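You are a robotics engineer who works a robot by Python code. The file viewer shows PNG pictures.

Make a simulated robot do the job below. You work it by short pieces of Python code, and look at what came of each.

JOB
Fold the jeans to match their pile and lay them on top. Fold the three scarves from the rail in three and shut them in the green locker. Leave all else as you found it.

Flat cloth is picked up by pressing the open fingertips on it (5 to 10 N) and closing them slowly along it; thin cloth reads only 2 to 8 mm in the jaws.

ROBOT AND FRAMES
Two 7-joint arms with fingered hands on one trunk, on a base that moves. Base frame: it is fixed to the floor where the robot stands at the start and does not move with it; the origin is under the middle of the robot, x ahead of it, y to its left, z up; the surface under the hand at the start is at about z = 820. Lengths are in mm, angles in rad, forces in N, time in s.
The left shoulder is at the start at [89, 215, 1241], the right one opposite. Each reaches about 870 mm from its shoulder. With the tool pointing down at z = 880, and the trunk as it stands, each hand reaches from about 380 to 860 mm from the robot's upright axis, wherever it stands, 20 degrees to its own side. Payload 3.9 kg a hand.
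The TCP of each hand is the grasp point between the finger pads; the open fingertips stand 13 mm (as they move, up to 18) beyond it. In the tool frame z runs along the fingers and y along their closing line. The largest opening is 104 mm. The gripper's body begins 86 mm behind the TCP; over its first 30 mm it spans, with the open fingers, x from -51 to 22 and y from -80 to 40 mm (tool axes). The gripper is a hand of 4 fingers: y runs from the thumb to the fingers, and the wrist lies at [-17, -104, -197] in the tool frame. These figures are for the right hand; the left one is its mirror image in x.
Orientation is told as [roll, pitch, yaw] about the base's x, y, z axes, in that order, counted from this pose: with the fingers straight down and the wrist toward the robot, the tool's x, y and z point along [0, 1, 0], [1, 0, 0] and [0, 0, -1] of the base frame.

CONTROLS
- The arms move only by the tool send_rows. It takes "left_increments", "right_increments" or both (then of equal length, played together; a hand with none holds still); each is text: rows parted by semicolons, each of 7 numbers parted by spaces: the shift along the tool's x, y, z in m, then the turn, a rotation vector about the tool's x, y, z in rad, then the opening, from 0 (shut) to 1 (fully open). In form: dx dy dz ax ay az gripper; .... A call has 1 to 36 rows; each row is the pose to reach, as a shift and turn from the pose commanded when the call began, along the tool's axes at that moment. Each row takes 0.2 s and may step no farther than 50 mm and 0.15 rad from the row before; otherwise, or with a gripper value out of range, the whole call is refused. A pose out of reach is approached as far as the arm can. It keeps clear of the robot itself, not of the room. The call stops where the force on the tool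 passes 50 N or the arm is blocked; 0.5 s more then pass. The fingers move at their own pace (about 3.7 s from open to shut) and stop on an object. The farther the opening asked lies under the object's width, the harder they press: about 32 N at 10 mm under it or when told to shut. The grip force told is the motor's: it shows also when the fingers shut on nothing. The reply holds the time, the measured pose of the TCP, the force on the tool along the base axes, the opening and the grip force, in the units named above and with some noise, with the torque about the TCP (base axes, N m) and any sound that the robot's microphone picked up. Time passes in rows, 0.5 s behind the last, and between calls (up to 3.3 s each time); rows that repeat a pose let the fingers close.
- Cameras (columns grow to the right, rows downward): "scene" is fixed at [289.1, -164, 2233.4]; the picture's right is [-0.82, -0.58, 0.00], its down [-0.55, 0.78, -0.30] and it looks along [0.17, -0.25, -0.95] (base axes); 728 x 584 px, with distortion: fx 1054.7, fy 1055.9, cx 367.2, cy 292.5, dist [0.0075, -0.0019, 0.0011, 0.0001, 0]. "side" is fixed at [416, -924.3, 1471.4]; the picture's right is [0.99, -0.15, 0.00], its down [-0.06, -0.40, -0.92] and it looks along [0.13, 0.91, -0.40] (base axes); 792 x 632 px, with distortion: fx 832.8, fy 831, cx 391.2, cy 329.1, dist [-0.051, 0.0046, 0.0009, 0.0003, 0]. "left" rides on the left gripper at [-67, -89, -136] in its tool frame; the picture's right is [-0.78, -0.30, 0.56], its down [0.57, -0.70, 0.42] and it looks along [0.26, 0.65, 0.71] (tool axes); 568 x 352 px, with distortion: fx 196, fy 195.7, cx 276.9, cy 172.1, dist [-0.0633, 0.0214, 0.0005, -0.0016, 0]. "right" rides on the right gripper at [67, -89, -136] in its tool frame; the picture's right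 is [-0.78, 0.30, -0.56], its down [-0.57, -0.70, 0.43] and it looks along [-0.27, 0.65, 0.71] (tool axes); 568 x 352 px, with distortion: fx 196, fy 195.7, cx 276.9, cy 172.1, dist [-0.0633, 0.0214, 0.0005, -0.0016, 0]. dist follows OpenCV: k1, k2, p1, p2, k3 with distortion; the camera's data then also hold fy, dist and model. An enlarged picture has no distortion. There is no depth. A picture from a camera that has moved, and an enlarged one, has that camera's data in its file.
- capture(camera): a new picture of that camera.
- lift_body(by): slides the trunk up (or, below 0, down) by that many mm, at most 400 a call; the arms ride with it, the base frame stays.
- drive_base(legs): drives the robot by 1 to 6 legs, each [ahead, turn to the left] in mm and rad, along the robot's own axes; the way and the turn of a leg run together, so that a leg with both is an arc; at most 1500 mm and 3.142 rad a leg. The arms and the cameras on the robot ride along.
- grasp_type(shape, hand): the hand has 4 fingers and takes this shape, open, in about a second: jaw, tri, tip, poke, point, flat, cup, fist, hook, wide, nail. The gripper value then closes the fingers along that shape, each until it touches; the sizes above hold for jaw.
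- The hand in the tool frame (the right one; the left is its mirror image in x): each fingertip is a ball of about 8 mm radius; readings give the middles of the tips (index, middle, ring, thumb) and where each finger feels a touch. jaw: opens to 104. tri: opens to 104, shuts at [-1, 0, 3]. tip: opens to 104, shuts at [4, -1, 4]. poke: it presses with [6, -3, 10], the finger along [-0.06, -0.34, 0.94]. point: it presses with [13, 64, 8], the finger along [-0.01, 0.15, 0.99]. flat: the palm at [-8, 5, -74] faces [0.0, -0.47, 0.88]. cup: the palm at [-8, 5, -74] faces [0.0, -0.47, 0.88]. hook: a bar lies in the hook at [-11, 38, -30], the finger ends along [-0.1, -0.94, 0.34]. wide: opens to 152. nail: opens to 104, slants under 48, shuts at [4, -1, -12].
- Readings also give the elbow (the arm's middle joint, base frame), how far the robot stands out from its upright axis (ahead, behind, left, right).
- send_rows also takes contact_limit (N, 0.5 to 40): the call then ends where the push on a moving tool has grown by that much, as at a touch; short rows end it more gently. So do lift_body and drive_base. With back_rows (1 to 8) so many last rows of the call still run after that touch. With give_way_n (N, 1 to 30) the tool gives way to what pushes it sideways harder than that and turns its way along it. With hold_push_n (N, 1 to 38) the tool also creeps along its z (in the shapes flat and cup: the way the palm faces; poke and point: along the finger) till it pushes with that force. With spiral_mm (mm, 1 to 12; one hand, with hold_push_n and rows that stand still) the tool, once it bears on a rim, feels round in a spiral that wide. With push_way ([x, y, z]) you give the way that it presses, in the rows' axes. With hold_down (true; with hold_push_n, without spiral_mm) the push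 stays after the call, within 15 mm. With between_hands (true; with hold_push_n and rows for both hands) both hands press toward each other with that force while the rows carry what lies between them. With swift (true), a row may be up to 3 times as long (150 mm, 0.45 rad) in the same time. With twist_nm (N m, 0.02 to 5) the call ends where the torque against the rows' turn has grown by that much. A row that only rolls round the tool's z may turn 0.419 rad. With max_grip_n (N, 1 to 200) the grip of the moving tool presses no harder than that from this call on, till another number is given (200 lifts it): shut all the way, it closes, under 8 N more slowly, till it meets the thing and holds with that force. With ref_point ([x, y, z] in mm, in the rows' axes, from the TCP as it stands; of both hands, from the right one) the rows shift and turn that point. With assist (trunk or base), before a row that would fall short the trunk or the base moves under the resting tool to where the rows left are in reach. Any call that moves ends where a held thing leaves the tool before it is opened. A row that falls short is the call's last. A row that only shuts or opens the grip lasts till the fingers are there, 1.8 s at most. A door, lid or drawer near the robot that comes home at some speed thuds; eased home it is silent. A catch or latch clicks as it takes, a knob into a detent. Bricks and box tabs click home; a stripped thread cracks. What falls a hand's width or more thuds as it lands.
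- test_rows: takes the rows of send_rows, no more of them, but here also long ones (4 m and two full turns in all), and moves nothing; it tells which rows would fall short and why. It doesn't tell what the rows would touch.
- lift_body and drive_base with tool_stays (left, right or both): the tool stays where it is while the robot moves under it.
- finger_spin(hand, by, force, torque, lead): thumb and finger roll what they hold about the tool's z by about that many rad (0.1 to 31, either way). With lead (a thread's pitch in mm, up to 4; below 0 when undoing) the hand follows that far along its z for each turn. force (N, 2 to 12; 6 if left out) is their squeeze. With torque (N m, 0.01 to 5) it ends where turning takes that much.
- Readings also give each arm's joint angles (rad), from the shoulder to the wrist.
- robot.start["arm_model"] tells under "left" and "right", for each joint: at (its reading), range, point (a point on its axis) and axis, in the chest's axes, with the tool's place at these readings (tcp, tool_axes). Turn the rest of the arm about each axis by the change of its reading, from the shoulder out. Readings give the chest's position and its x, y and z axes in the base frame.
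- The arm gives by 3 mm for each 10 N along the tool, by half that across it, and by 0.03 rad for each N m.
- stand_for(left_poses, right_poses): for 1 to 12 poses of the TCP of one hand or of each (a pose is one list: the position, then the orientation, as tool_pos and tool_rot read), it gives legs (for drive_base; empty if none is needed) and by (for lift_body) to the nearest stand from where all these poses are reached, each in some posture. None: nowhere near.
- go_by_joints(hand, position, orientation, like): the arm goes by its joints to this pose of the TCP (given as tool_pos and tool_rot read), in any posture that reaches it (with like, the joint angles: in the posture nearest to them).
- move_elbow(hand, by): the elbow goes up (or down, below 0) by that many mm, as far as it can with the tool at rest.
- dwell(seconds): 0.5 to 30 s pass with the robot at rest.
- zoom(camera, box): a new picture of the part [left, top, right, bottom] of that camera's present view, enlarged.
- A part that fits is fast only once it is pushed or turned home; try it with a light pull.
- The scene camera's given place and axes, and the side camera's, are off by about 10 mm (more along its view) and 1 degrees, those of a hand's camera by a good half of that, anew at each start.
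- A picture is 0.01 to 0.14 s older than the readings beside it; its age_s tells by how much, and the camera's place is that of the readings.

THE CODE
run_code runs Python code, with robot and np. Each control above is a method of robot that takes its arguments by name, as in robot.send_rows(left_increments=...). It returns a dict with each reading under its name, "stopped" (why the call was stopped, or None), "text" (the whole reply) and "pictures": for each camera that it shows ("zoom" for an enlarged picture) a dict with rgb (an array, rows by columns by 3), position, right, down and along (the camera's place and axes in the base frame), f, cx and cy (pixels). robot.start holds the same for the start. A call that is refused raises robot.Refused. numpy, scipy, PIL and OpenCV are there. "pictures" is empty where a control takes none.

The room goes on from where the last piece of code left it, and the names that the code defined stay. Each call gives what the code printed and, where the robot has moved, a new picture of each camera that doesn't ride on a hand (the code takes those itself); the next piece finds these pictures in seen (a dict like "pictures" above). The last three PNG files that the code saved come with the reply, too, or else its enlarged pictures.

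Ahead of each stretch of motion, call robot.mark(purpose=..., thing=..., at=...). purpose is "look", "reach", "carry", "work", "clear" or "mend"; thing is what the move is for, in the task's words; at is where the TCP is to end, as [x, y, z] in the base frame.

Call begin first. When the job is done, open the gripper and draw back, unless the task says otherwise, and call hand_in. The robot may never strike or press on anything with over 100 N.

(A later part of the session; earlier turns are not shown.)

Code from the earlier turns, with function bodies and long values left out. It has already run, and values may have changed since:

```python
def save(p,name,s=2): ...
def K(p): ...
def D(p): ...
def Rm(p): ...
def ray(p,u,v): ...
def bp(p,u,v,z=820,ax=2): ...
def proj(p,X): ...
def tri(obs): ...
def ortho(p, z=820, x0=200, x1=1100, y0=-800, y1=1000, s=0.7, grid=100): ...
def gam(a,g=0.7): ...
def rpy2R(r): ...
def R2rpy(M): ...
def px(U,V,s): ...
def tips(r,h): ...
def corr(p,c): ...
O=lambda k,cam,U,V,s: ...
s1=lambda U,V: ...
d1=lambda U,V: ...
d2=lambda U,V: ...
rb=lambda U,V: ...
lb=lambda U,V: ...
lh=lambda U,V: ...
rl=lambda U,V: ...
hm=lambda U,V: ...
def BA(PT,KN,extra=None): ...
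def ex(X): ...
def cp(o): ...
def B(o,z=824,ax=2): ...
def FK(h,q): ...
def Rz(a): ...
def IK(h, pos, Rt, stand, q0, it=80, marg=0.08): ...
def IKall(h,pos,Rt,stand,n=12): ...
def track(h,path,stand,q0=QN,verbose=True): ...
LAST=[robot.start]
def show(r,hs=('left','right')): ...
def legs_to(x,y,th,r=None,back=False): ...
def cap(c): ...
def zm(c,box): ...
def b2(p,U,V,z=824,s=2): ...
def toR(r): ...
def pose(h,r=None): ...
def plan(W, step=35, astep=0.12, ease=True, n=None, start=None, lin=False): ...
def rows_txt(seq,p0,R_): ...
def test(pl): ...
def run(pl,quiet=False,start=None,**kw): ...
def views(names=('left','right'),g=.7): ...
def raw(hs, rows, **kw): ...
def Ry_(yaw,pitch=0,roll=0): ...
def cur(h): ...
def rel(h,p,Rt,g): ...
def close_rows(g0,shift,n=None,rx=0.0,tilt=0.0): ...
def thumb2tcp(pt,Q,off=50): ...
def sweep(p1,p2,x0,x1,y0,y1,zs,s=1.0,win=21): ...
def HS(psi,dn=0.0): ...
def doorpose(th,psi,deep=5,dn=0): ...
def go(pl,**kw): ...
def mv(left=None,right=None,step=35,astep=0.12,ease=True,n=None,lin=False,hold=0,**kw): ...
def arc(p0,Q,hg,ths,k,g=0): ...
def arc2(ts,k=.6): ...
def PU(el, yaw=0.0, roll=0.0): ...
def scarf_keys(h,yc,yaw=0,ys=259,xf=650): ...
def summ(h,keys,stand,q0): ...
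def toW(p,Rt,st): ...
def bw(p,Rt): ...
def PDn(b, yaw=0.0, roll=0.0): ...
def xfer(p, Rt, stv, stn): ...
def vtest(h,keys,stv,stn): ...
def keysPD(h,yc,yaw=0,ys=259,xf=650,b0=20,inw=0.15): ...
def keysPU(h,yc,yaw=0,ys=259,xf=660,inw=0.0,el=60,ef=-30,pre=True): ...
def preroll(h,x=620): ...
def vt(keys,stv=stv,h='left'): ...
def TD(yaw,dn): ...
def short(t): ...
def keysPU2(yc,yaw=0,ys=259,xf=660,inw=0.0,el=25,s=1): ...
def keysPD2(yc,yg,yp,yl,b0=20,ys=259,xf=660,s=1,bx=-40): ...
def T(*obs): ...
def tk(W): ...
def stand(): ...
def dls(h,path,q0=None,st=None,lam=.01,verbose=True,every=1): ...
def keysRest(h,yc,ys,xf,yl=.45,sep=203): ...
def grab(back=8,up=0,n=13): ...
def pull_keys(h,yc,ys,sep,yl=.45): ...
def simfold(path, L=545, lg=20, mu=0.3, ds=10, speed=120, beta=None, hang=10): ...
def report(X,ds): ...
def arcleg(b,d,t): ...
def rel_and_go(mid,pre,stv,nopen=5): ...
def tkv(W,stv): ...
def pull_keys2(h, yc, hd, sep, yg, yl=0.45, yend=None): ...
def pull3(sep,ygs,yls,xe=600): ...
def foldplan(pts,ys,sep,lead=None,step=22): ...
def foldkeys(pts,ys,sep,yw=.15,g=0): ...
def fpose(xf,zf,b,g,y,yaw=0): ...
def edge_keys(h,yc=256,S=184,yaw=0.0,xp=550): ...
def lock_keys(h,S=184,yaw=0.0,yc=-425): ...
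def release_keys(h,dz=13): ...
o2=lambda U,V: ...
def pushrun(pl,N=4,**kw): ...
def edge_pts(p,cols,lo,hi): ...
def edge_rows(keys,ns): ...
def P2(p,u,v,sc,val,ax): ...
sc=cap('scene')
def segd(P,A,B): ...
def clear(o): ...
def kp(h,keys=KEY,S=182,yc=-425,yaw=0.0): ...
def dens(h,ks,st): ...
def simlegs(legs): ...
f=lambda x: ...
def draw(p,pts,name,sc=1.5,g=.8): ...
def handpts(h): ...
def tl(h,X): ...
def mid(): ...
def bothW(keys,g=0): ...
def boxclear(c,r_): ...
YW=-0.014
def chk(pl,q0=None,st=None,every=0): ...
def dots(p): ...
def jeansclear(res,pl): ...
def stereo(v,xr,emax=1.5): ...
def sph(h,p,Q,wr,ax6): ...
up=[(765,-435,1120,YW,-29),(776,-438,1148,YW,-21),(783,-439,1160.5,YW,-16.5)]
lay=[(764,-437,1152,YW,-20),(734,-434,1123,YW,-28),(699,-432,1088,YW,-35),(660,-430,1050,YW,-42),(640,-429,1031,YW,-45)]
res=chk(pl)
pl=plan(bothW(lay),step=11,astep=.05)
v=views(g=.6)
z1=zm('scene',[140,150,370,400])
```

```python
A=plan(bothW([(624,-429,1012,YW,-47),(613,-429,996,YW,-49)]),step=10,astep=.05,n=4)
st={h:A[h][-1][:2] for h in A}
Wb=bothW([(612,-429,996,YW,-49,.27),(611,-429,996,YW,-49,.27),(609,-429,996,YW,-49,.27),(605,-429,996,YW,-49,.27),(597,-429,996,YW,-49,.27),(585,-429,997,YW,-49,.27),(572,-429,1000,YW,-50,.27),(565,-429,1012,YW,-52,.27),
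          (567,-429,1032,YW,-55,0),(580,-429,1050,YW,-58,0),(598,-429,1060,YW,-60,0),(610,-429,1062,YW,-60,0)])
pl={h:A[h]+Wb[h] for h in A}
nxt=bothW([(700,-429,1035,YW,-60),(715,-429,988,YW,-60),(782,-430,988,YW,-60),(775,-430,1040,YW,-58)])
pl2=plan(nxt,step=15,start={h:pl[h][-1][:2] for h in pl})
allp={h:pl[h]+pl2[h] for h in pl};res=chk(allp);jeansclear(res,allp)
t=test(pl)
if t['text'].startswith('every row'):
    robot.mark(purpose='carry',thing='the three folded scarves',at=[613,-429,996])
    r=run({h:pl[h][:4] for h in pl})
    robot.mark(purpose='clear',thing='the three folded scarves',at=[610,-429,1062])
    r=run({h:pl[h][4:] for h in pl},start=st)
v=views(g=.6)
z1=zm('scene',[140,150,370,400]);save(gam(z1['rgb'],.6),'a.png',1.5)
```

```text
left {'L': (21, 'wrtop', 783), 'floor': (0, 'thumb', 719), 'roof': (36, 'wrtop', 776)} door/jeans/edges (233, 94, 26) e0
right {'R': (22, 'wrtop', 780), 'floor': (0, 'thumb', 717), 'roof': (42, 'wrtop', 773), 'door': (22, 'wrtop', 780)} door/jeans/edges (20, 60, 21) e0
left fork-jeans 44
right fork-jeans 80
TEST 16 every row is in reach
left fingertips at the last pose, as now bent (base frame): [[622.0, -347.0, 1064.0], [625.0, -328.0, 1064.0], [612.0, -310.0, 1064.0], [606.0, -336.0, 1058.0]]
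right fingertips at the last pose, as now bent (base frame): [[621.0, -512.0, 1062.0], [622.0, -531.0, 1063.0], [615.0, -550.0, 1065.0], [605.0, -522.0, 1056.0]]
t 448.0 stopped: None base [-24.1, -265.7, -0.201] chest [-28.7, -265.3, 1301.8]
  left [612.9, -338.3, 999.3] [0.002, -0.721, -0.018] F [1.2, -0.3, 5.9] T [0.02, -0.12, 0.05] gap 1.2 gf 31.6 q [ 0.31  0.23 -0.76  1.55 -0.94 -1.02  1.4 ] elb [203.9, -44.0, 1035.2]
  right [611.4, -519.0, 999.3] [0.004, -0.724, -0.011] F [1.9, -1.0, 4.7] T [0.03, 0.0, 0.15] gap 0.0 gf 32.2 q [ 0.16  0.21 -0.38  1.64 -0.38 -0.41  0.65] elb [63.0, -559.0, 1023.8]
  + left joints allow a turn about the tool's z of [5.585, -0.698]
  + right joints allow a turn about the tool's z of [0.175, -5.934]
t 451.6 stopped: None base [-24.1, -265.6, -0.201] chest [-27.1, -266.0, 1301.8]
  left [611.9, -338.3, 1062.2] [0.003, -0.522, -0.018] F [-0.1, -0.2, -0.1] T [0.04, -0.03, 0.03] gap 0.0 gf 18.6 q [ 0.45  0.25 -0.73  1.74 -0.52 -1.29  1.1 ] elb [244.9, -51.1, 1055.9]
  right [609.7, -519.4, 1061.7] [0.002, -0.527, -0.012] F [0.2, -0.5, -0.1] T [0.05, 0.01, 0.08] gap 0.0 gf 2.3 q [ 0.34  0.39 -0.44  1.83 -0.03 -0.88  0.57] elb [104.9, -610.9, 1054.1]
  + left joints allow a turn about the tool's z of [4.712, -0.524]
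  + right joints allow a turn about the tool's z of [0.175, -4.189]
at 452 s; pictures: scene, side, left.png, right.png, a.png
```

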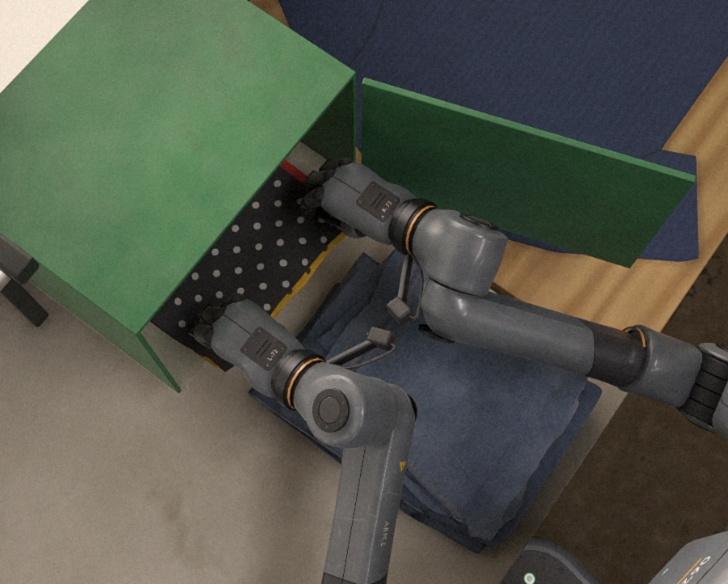

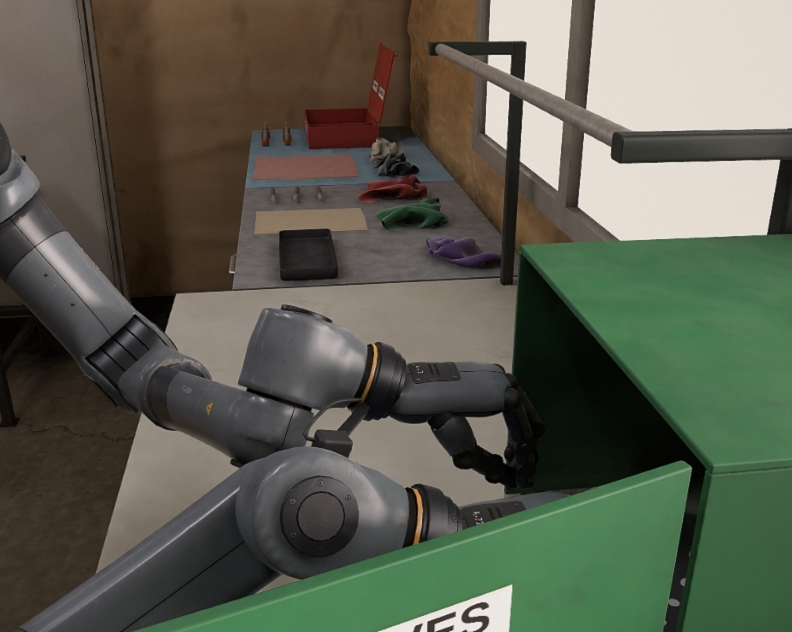

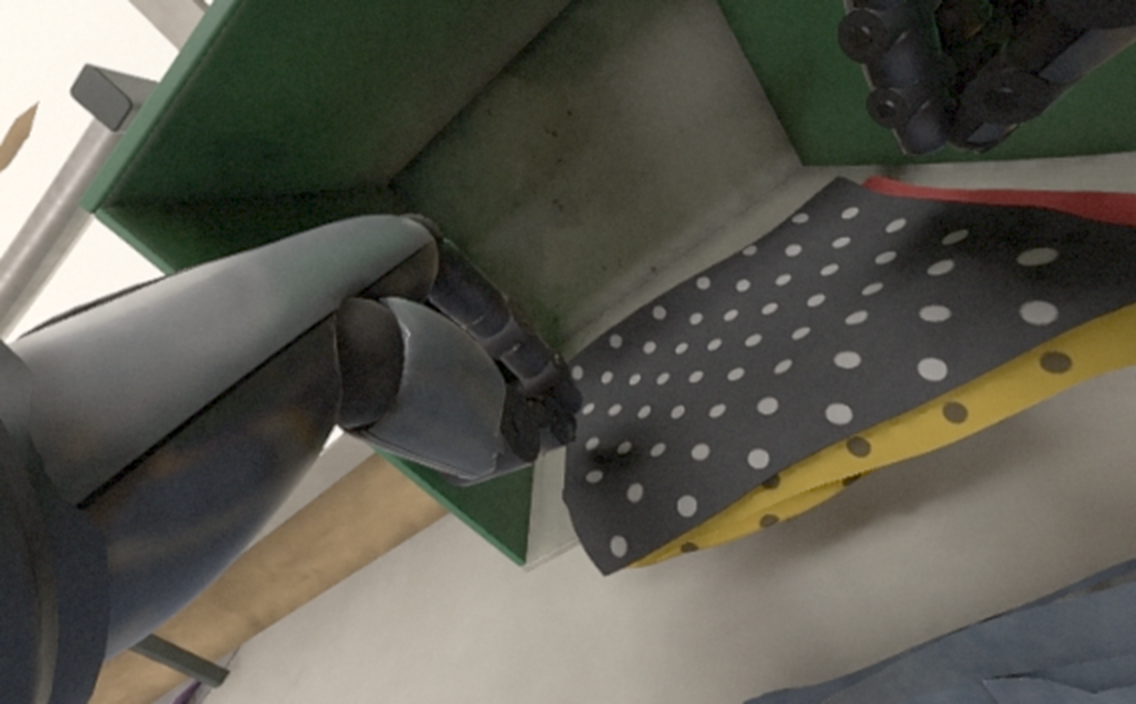

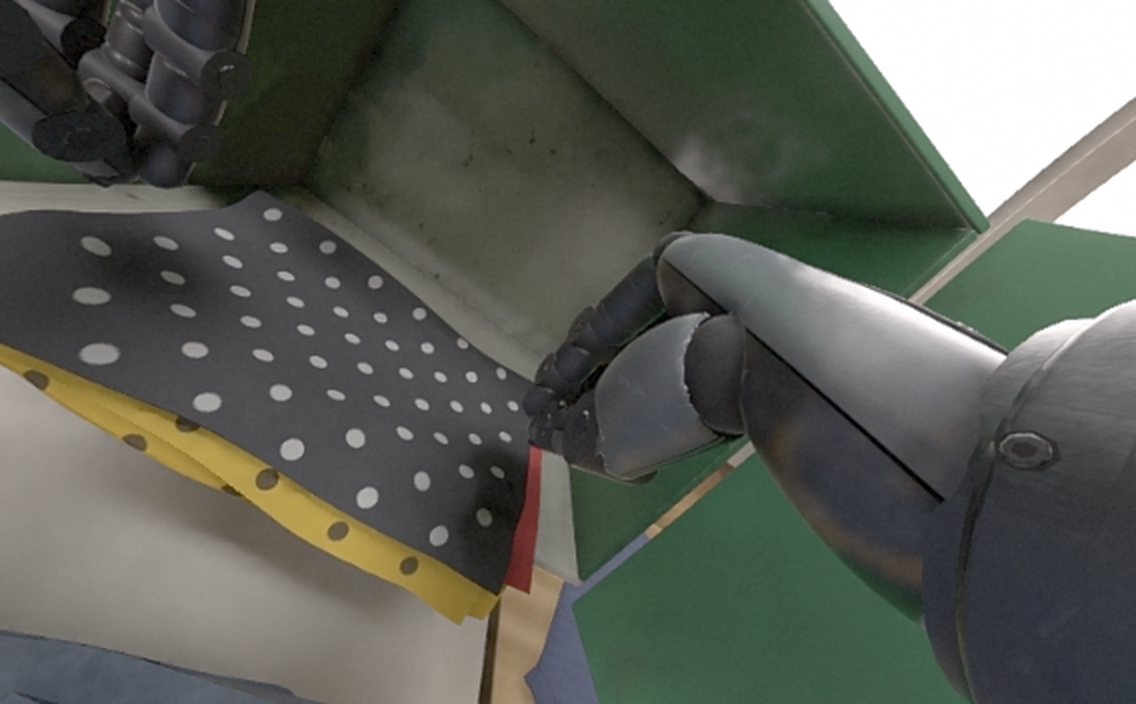

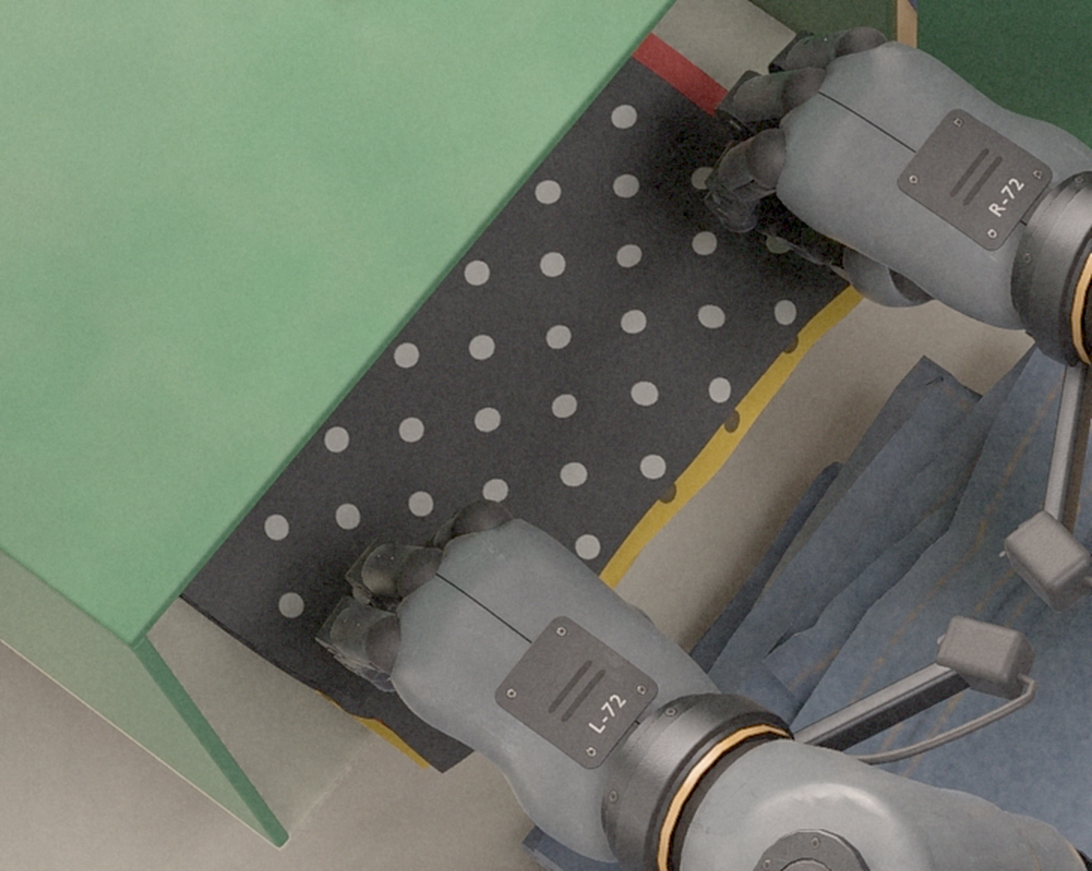

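```python
for u,v_ in ((785,312),(719,389),(653,466),(588,545),(623,116),(547,191),(476,272),(276,526)): print('dot',P2(z1,u,v_,1.5,990,2))
for u,v_ in ((862,305),(740,425),(615,585),(442,771)): print('edge',P2(z1,u,v_,1.5,975,2))
for z in (976,981):
    print(z,'front L',P2(v['left'],526,565,2,z,2),'front R',P2(v['right'],580,583,2,z,2),'back R',P2(v['left'],803,165,2,z,2),'back L',P2(v['right'],303,187,2,z,2))
print('back top corners',P2(v['left'],392,186,2,1232,2),P2(v['right'],708,200,2,1232,2))
print('yellow corner R',P2(v['right'],460,624,2,960,2),P2(v['right'],460,624,2,970,2))
print('ridge R',[P2(v['left'],838,177,2,y,1) for y in (-557,)],'ridge L',P2(v['right'],262,190,2,-298,1))
print('side edge R',[P2(v['left'],u,v_,2,-569,1) for u,v_ in ((875,178),(930,186),(1000,190),(1100,193))])
print('side edge L',[P2(v['right'],u,v_,2,-298,1) for u,v_ in ((225,207),(150,212),(50,210))])
```

```text
dot [ 602. -504.  990.]
dot [ 604. -467.  990.]
dot [ 605. -430.  990.]
dot [ 606. -393.  990.]
dot [ 695. -531.  990.]
dot [ 700. -492.  990.]
dot [ 702. -451.  990.]
dot [ 700. -334.  990.]
edge [ 584. -527.  975.]
edge [ 593. -464.  975.]
edge [ 593. -390.  975.]
edge [ 602. -300.  975.]
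976 front L [ 631. -249.  976.] front R [ 619. -609.  976.] back R [ 912. -605.  976.] back L [ 919. -263.  976.]
981 front L [ 626. -254.  981.] front R [ 615. -604.  981.] back R [ 898. -598.  981.] back L [ 905. -269.  981.]
back top corners [ 912. -258. 1232.] [ 890. -607. 1232.]
yellow corner R [ 581. -543.  960.] [ 575. -537.  970.]
ridge R [array([ 775., -557., 1001.])] ridge L [ 780. -298. 1005.]
side edge R [array([ 759., -569.,  990.]), array([ 718., -569.,  985.]), array([ 679., -569.,  984.]), array([ 644., -569.,  982.])]
side edge L [array([ 749., -298.,  992.]), array([ 693., -298.,  994.]), array([ 647., -298.,  998.])]
at 452 s; pictures: none, as the robot has not moved
```

```python
pl=plan(bothW([(675,-429,1047,YW,-60),(706,-429,1030,YW,-60),(717,-429,1013,YW,-60)]),step=22);print(len(pl['left']))
robot.mark(purpose='reach',thing='the three folded scarves',at=[717,-429,1005])
r=go(pl)
if r is not None and not r['stopped']:
    W={}
    for h,d in (('left',66),('right',71)):
        p,Q=pose(h);fr=np.r_[np.zeros(6),np.cumsum([.4,.8,1,1,1,1,1,1,.8,.4])/8.4]
        W[h]=[(p+[d*f,-1.0*f,0],Q,0) for f in fr]
    robot.mark(purpose='work',thing='the three folded scarves',at=[786,-430,1005])
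    r=pushrun(W,3.5)
v=views(g=.6)
z1=zm('scene',[140,150,370,400]);save(gam(z1['rgb'],.6),'a.png',1.5)
```

```text
8
t 454.3 stopped: None base [-24.1, -265.6, -0.201] chest [-26.9, -265.9, 1301.9]
  left [718.1, -338.6, 1012.8] [-0.003, -0.524, -0.014] F [-0.2, 0.1, -0.2] T [0.01, -0.04, 0.01] gap 0.0 gf 3.1 q [ 0.64  0.22 -0.68  1.27 -0.48 -0.99  1.23] elb [287.9, -76.2, 1086.8]
  right [715.6, -520.4, 1012.7] [0.003, -0.524, -0.016] F [0.7, -0.3, 0.4] T [0.02, 0.1, 0.06] gap 0.0 gf 2.9 q [ 0.6   0.25 -0.45  1.26 -0.05 -0.61  0.59] elb [183.9, -575.0, 1086.0]
  + left joints allow a turn about the tool's z of [2.443, -0.524]
  + right joints allow a turn about the tool's z of [0.349, -0.698]
t 458.0 stopped: None base [-24.1, -265.6, -0.201] chest [-27.7, -265.4, 1302.1]
  left [783.3, -339.0, 1000.0] [-0.003, -0.524, -0.014] F [-1.0, -0.1, 2.7] T [0.04, -0.04, 0.01] gap 0.0 gf 32.1 q [ 0.83  0.17 -0.67  0.87 -0.46 -0.79  1.32] elb [319.9, -111.0, 1124.1]
  right [785.5, -520.7, 994.9] [-0.002, -0.52, -0.016] F [-0.7, -0.7, 2.9] T [0.03, 0.03, 0.09] gap 0.0 gf 32.0 q [ 0.91  0.13 -0.43  0.67 -0.07 -0.35  0.63] elb [252.1, -532.0, 1145.0]
  + left joints allow a turn about the tool's z of [1.047, -0.698]
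  + right joints allow a turn about the tool's z of [0.349, -0.175]
at 458 s; pictures: scene, side, left.png, right.png, a.png
```

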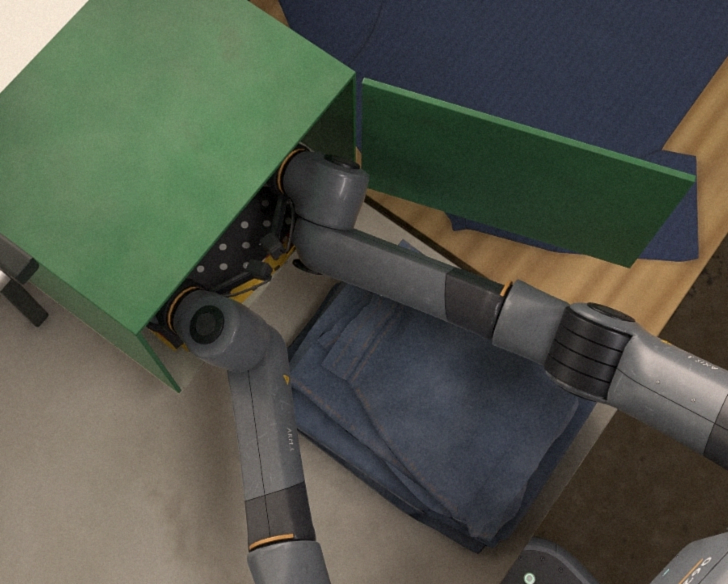

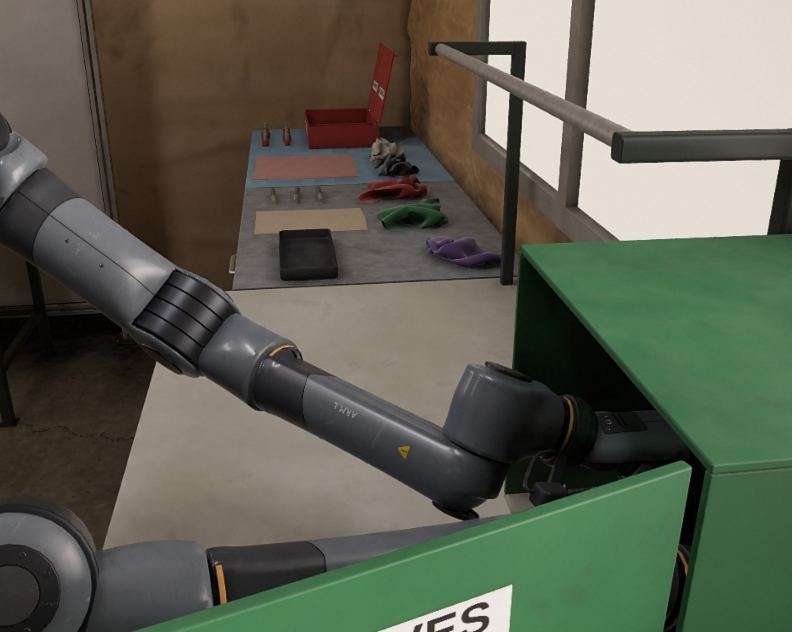

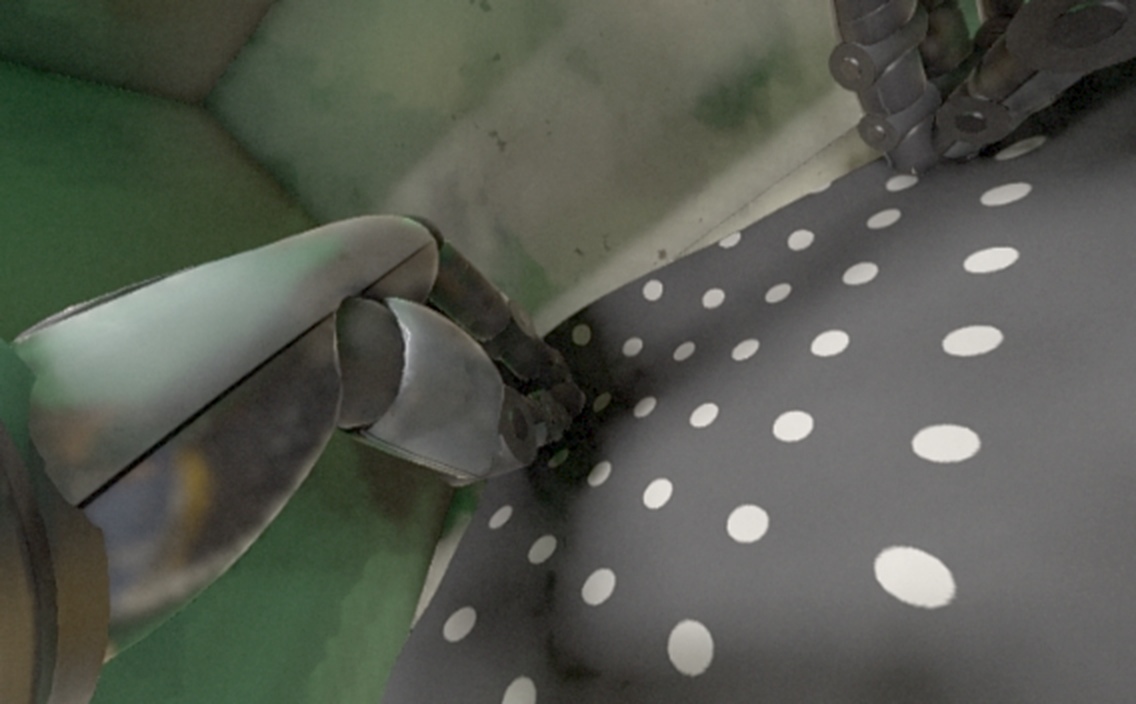

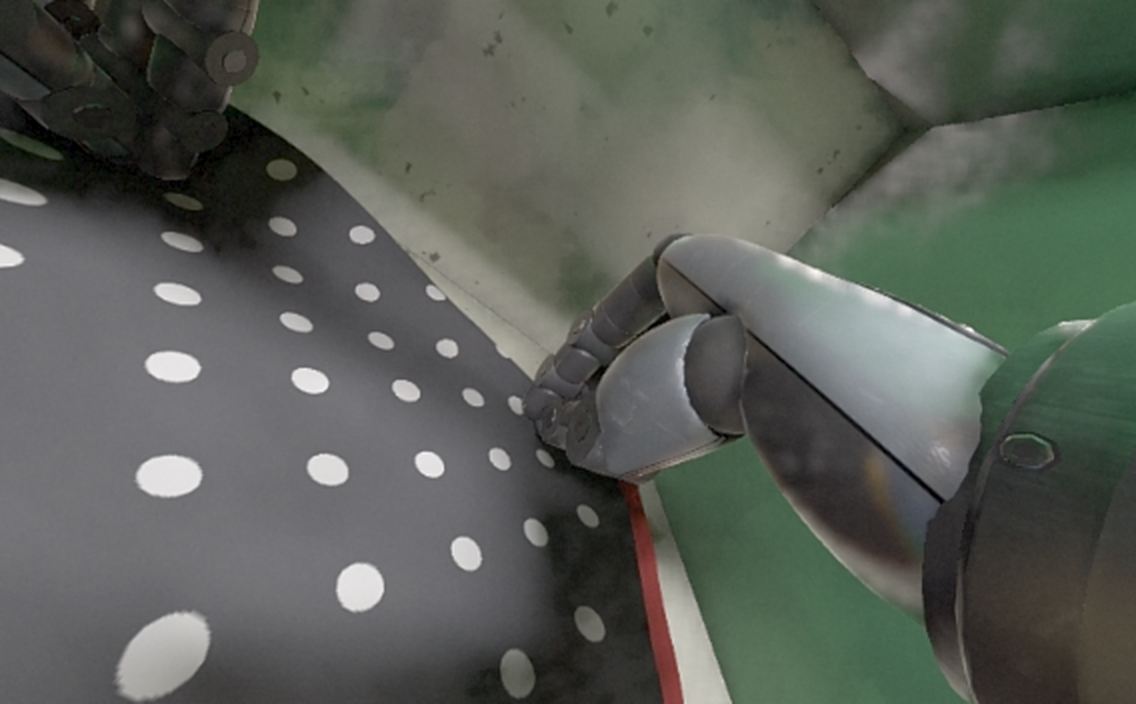

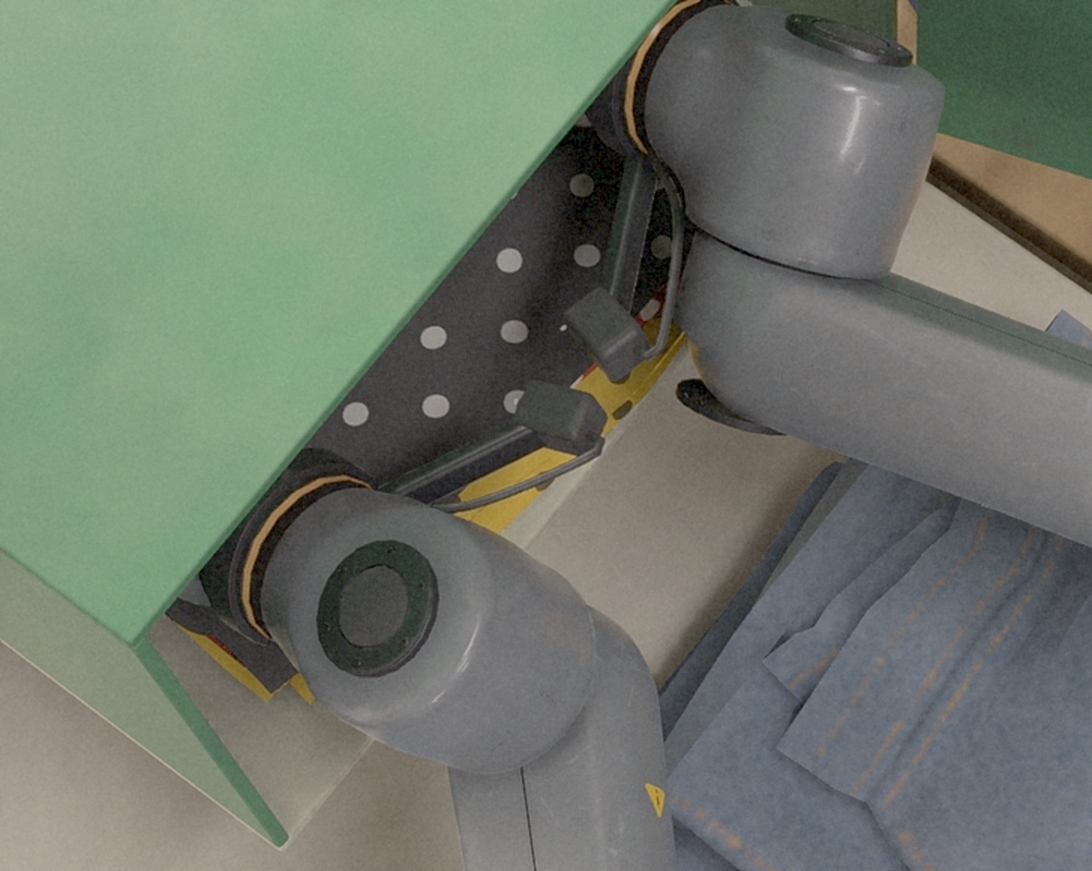

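```python
for u,v_ in ((688,333),(645,390),(600,442),(500,533),(313,703),(270,700)): print('yellow',P2(z1,u,v_,1.5,983,2))
for u,v_ in ((660,290),(585,368),(462,490),(273,692)): print('black',P2(z1,u,v_,1.5,992,2))
for u,v_ in ((612,440),(520,540),(370,742),(290,842)): print('floor edge',P2(z1,u,v_,1.5,979,2))
def wdots(p):
    from scipy import ndimage as ni
    g=p['rgb'].astype(float).mean(2);bg=ni.median_filter(g,41)
    m=(g>bg*2.0+8);lab,n=ni.label(m);out=[]
    for i in range(1,n+1):
        yy,xx=np.nonzero(lab==i)
        if 8<len(xx)<1500: out.append((xx.mean(),yy.mean(),len(xx)))
    return out
def stereo2(v,xr,zr,emax=1.2):
    dl,dr=wdots(v['left']),wdots(v['right']);out=[]
    for a in dl:
        best=[]
        for b in dr:
            X,e=tri([(v['left'],a[0],a[1]),(v['right'],b[0],b[1])])
            if xr[0]<X[0]<xr[1] and zr[0]<X[2]<zr[1] and max(e)<emax: best.append((max(e),X.round(0).tolist(),(round(2*b[0]),round(2*b[1]))))
        if best: print((round(2*a[0]),round(2*a[1])),sorted(best))
stereo2(v,(650,900),(975,1045))
```

```text
yellow [ 627. -479.  983.]
yellow [ 627. -453.  983.]
yellow [ 628. -427.  983.]
yellow [ 636. -380.  983.]
yellow [ 651. -292.  983.]
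yellow [ 664. -284.  983.]
black [ 643. -484.  992.]
black [ 647. -445.  992.]
black [ 654. -383.  992.]
black [ 663. -286.  992.]
floor edge [ 626. -431.  979.]
floor edge [ 630. -382.  979.]
floor edge [ 628. -293.  979.]
floor edge [ 628. -249.  979.]
(1111, 3) [(0.7, [700.0, -458.0, 1041.0], (446, 347))]
(1007, 155) [(0.1, [682.0, -430.0, 1044.0], (181, 241)), (0.8, [692.0, -440.0, 1037.0], (295, 321))]
(899, 182) [(0.8, [699.0, -434.0, 1038.0], (287, 274))]
(823, 186) [(0.9, [704.0, -428.0, 1042.0], (282, 226))]
(1004, 193) [(0.9, [694.0, -439.0, 1034.0], (295, 321)), (1.0, [716.0, -458.0, 1018.0], (405, 390)), (1.1, [683.0, -431.0, 1039.0], (177, 293))]
(883, 218) [(0.1, [728.0, -447.0, 1019.0], (380, 340)), (0.2, [801.0, -489.0, 976.0], (472, 397)), (0.6, [703.0, -432.0, 1034.0], (287, 274)), (0.9, [690.0, -424.0, 1042.0], (184, 201)), (1.1, [690.0, -426.0, 1040.0], (181, 241))]
(800, 239) [(0.1, [696.0, -418.0, 1042.0], (172, 177)), (0.1, [824.0, -468.0, 978.0], (446, 347)), (0.7, [743.0, -436.0, 1019.0], (367, 291)), (1.0, [698.0, -420.0, 1040.0], (184, 201))]
(730, 240) [(0.6, [845.0, -447.0, 990.0], (434, 293))]
(990, 259) [(0.8, [677.0, -424.0, 1039.0], (8, 256)), (1.0, [703.0, -443.0, 1019.0], (309, 380))]
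(860, 273) [(0.1, [776.0, -461.0, 978.0], (405, 390)), (0.2, [716.0, -433.0, 1019.0], (295, 321)), (0.8, [682.0, -416.0, 1043.0], (4, 133)), (0.8, [695.0, -422.0, 1034.0], (181, 241)), (0.9, [683.0, -417.0, 1041.0], (8, 183)), (1.1, [684.0, -417.0, 1042.0], (48, 153))]
(652, 289) [(0.1, [706.0, -400.0, 1045.0], (88, 60)), (0.8, [846.0, -402.0, 993.0], (361, 234))]
(777, 292) [(0.2, [800.0, -442.0, 976.0], (380, 340)), (0.6, [691.0, -412.0, 1040.0], (48, 153)), (0.7, [688.0, -411.0, 1041.0], (4, 133)), (0.9, [730.0, -422.0, 1018.0], (287, 274))]
(712, 297) [(0.5, [713.0, -408.0, 1034.0], (172, 177)), (0.5, [826.0, -422.0, 979.0], (367, 291))]
(541, 329) [(0.0, [803.0, -354.0, 1024.0], (228, 97)), (0.1, [735.0, -373.0, 1042.0], (91, 3))]
(972, 340) [(0.6, [728.0, -454.0, 977.0], (327, 469)), (0.9, [691.0, -429.0, 1019.0], (172, 366))]
(829, 342) [(0.1, [752.0, -434.0, 979.0], (309, 380)), (0.7, [705.0, -418.0, 1019.0], (177, 293)), (1.1, [688.0, -413.0, 1034.0], (23, 197))]
(579, 339) [(0.6, [728.0, -380.0, 1036.0], (88, 60))]
(632, 346) [(0.7, [826.0, -377.0, 982.0], (282, 226))]
(744, 349) [(0.2, [777.0, -416.0, 977.0], (295, 321)), (1.0, [694.0, -405.0, 1035.0], (4, 133)), (1.1, [719.0, -408.0, 1018.0], (181, 241))]
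(683, 351) [(0.5, [803.0, -397.0, 976.0], (287, 274)), (1.1, [732.0, -398.0, 1018.0], (184, 201))]
(644, 406) [(0.6, [780.0, -371.0, 978.0], (181, 241)), (0.7, [715.0, -385.0, 1022.0], (4, 133)), (1.1, [722.0, -383.0, 1018.0], (48, 153))]
(703, 414) [(0.2, [755.0, -390.0, 979.0], (177, 293)), (1.0, [709.0, -394.0, 1018.0], (23, 197))]
(792, 425) [(0.1, [731.0, -409.0, 980.0], (172, 366))]
(945, 443) [(0.6, [706.0, -429.0, 980.0], (168, 475))]
at 458 s; pictures: none, as the robot has not moved
```

```python
W={};Dd={'left':27,'right':41}
for h in ('left','right'):
    p,Q=pose(h);d=Dd[h]+1
    W[h]=[(p+[-1,0,10],Q,0),([p[0]-d*.25,p[1],1018],Q,0),([p[0]-d*.75,p[1],1018],Q,0),([p[0]-d,p[1],1009],Q,0)]
robot.mark(purpose='reach',thing='the three folded scarves',at=[750,-430,1000])
r=go(W)
if r is not None and not r['stopped']:
    W={}
    for h in ('left','right'):
        p,Q=pose(h);fr=np.r_[np.zeros(6),np.cumsum([.6,1,1,.6])/3.2]
        W[h]=[(p+[Dd[h]*f,0,0],Q,0) for f in fr]
    robot.mark(purpose='work',thing='the three folded scarves',at=[784,-430,998])
    r=pushrun(W,3.5)
v=views(g=.6)
z1=zm('scene',[140,150,370,400]);save(gam(z1['rgb'],.6),'a.png',1.5)
```

```text
t 459.4 stopped: None base [-24.1, -265.7, -0.201] chest [-26.9, -265.5, 1301.7]
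  left [755.6, -338.9, 1006.7] [-0.003, -0.524, -0.014] F [0.2, -0.1, -0.2] T [0.03, -0.01, 0.02] gap 0.0 gf 3.0 q [ 0.76  0.24 -0.73  1.08 -0.42 -0.9   1.3 ] elb [312.1, -85.9, 1111.1]
  right [744.7, -521.4, 1007.0] [-0.003, -0.518, -0.014] F [0.4, -0.7, 0.5] T [0.06, 0.09, 0.12] gap 0.0 gf 3.0 q [ 0.71  0.23 -0.47  1.08 -0.04 -0.53  0.62] elb [211.2, -566.9, 1105.9]
  + left joints allow a turn about the tool's z of [1.222, -0.524]
  + right joints allow a turn about the tool's z of [0.349, -0.524]
t 461.9 stopped: None base [-24.1, -265.6, -0.201] chest [-28.4, -265.7, 1301.6]
  left [781.3, -339.2, 999.5] [-0.003, -0.524, -0.016] F [-0.8, -0.1, 3.0] T [0.06, -0.05, 0.01] gap 0.0 gf 32.3 q [ 0.84  0.2  -0.73  0.89 -0.42 -0.8   1.35] elb [322.9, -104.9, 1127.2]
  right [784.0, -520.7, 996.9] [-0.004, -0.52, -0.016] F [-0.1, -0.5, 2.2] T [0.01, 0.07, 0.09] gap 0.0 gf 31.9 q [ 0.9   0.14 -0.46  0.7  -0.05 -0.36  0.65] elb [250.0, -536.9, 1143.9]
  + left joints allow a turn about the tool's z of [1.047, -0.698]
  + right joints allow a turn about the tool's z of [0.349, -0.175]
at 463 s; pictures: scene, side, left.png, right.png, a.png
```

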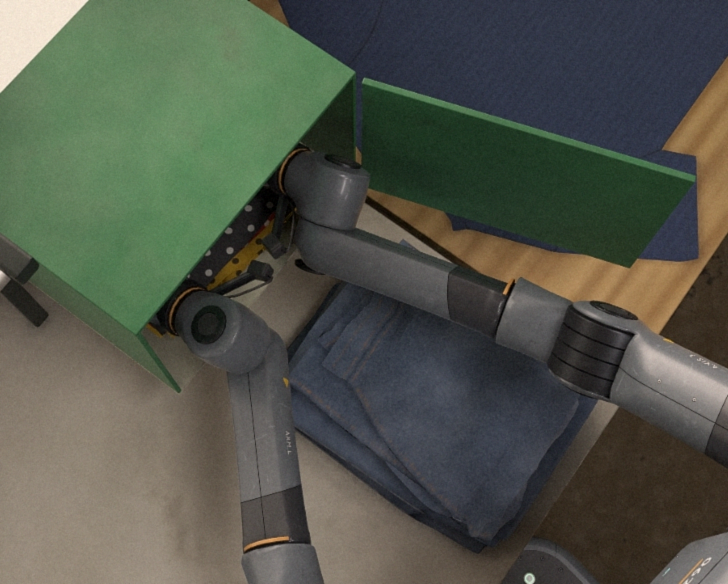

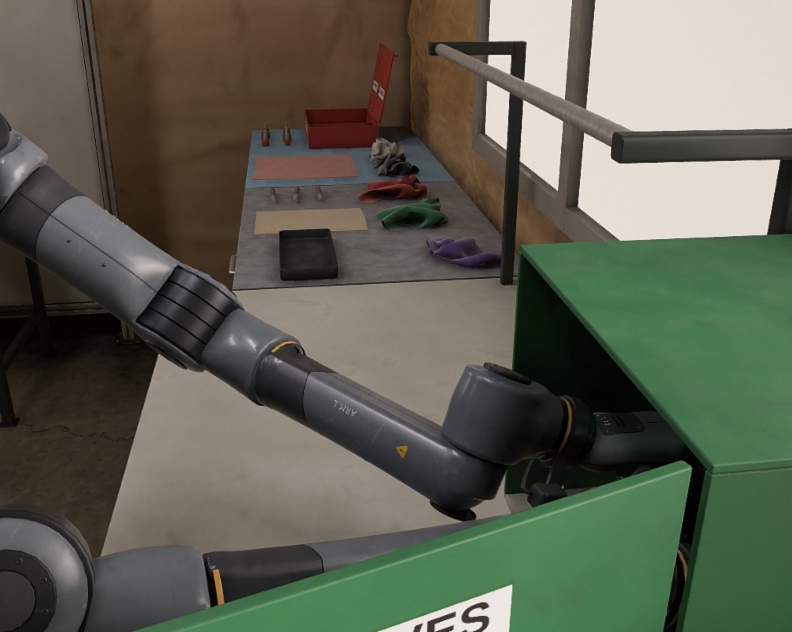

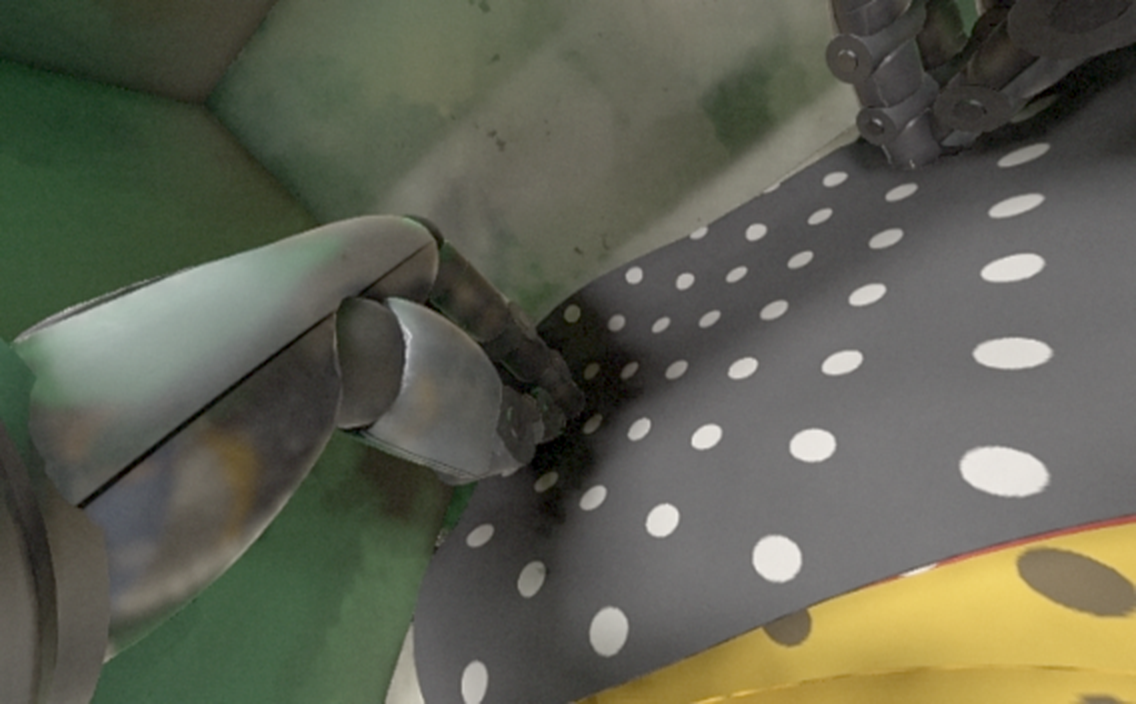

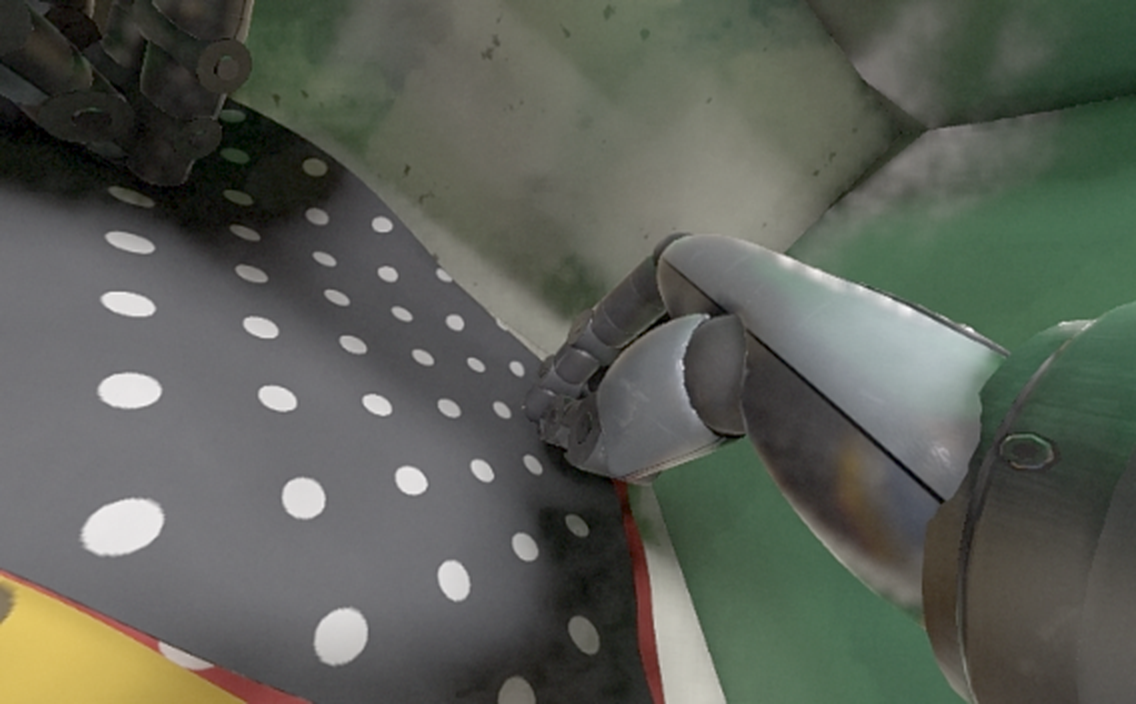

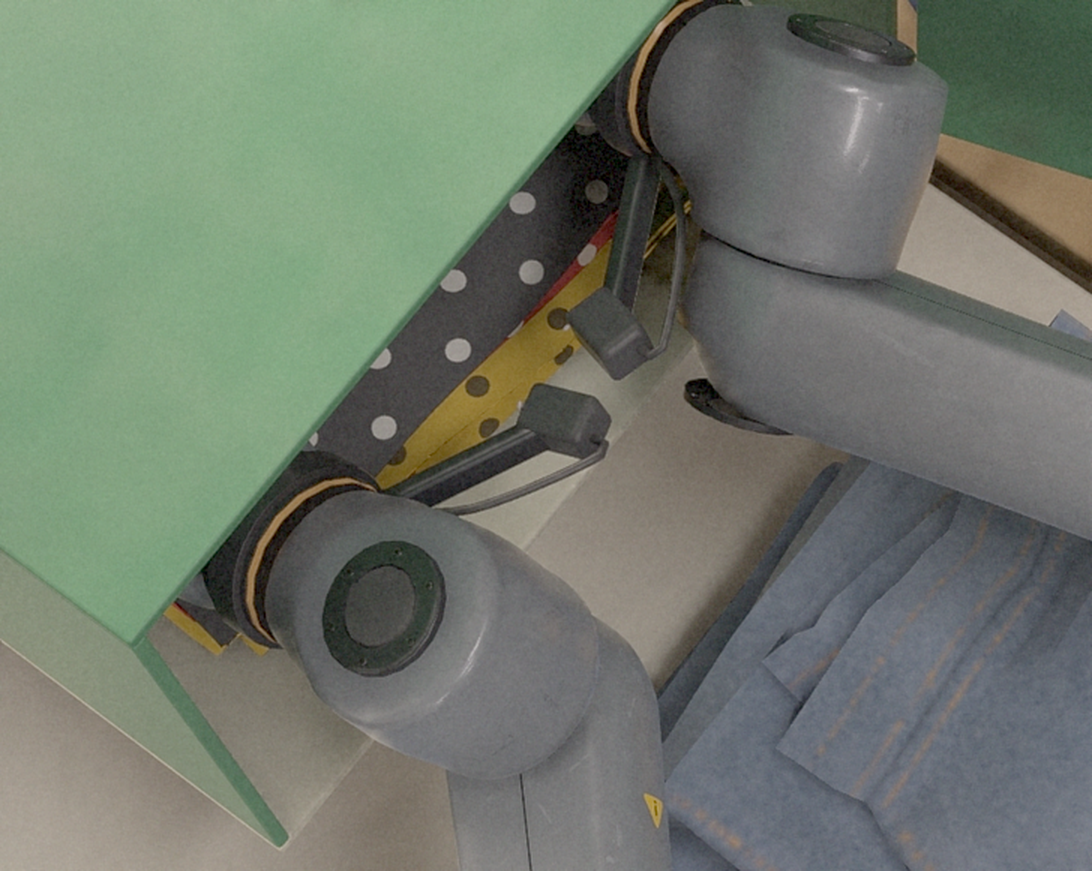

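```python
pl=plan(bothW([(779,-430,1016,YW,-60,.0),(730,-429,1060,YW,-59,.0),(650,-428,1100,YW,-59,.0),(590,-428,1115,YW,-60,.0)]),step=28);print(len(pl['left']))
res=chk(pl)
robot.mark(purpose='clear',thing='the three folded scarves',at=[590,-428,1115])
r=go(pl)
v=views(g=.6)
z1=zm('scene',[140,120,370,400]);save(gam(z1['rgb'],.6),'a.png',1.5)
```

```text
10
left {'L': (21, 'wrtop', 780), 'floor': (23, 'thumb', 780), 'roof': (28, 'knr', 620)} door/jeans/edges (233, 149, 26) e0
right {'R': (22, 'wrtop', 780), 'floor': (23, 'thumb', 780), 'roof': (29, 'kn', 617), 'door': (22, 'wrtop', 780)} door/jeans/edges (21, 105, 21) e0
t 466.2 stopped: None base [-24.1, -265.6, -0.201] chest [-26.5, -265.7, 1302.1]
  left [592.9, -338.6, 1113.3] [0.002, -0.527, -0.011] F [0.1, -0.1, -0.1] T [0.03, -0.01, 0.01] gap 0.0 gf 3.2 q [ 0.52  0.27 -0.74  1.87 -0.46 -1.44  1.05] elb [262.2, -51.0, 1067.1]
  right [590.6, -520.5, 1113.5] [0.005, -0.525, -0.01] F [0.8, -0.3, 0.5] T [0.02, 0.13, 0.06] gap 0.0 gf 3.2 q [ 0.36  0.45 -0.42  1.98  0.05 -1.02  0.57] elb [110.0, -628.1, 1065.0]
  + left joints allow a turn about the tool's z of [4.712, -0.524]
  + right joints allow a turn about the tool's z of [0.349, -4.014]
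at 466 s; pictures: scene, side, left.png, right.png, a.png
```

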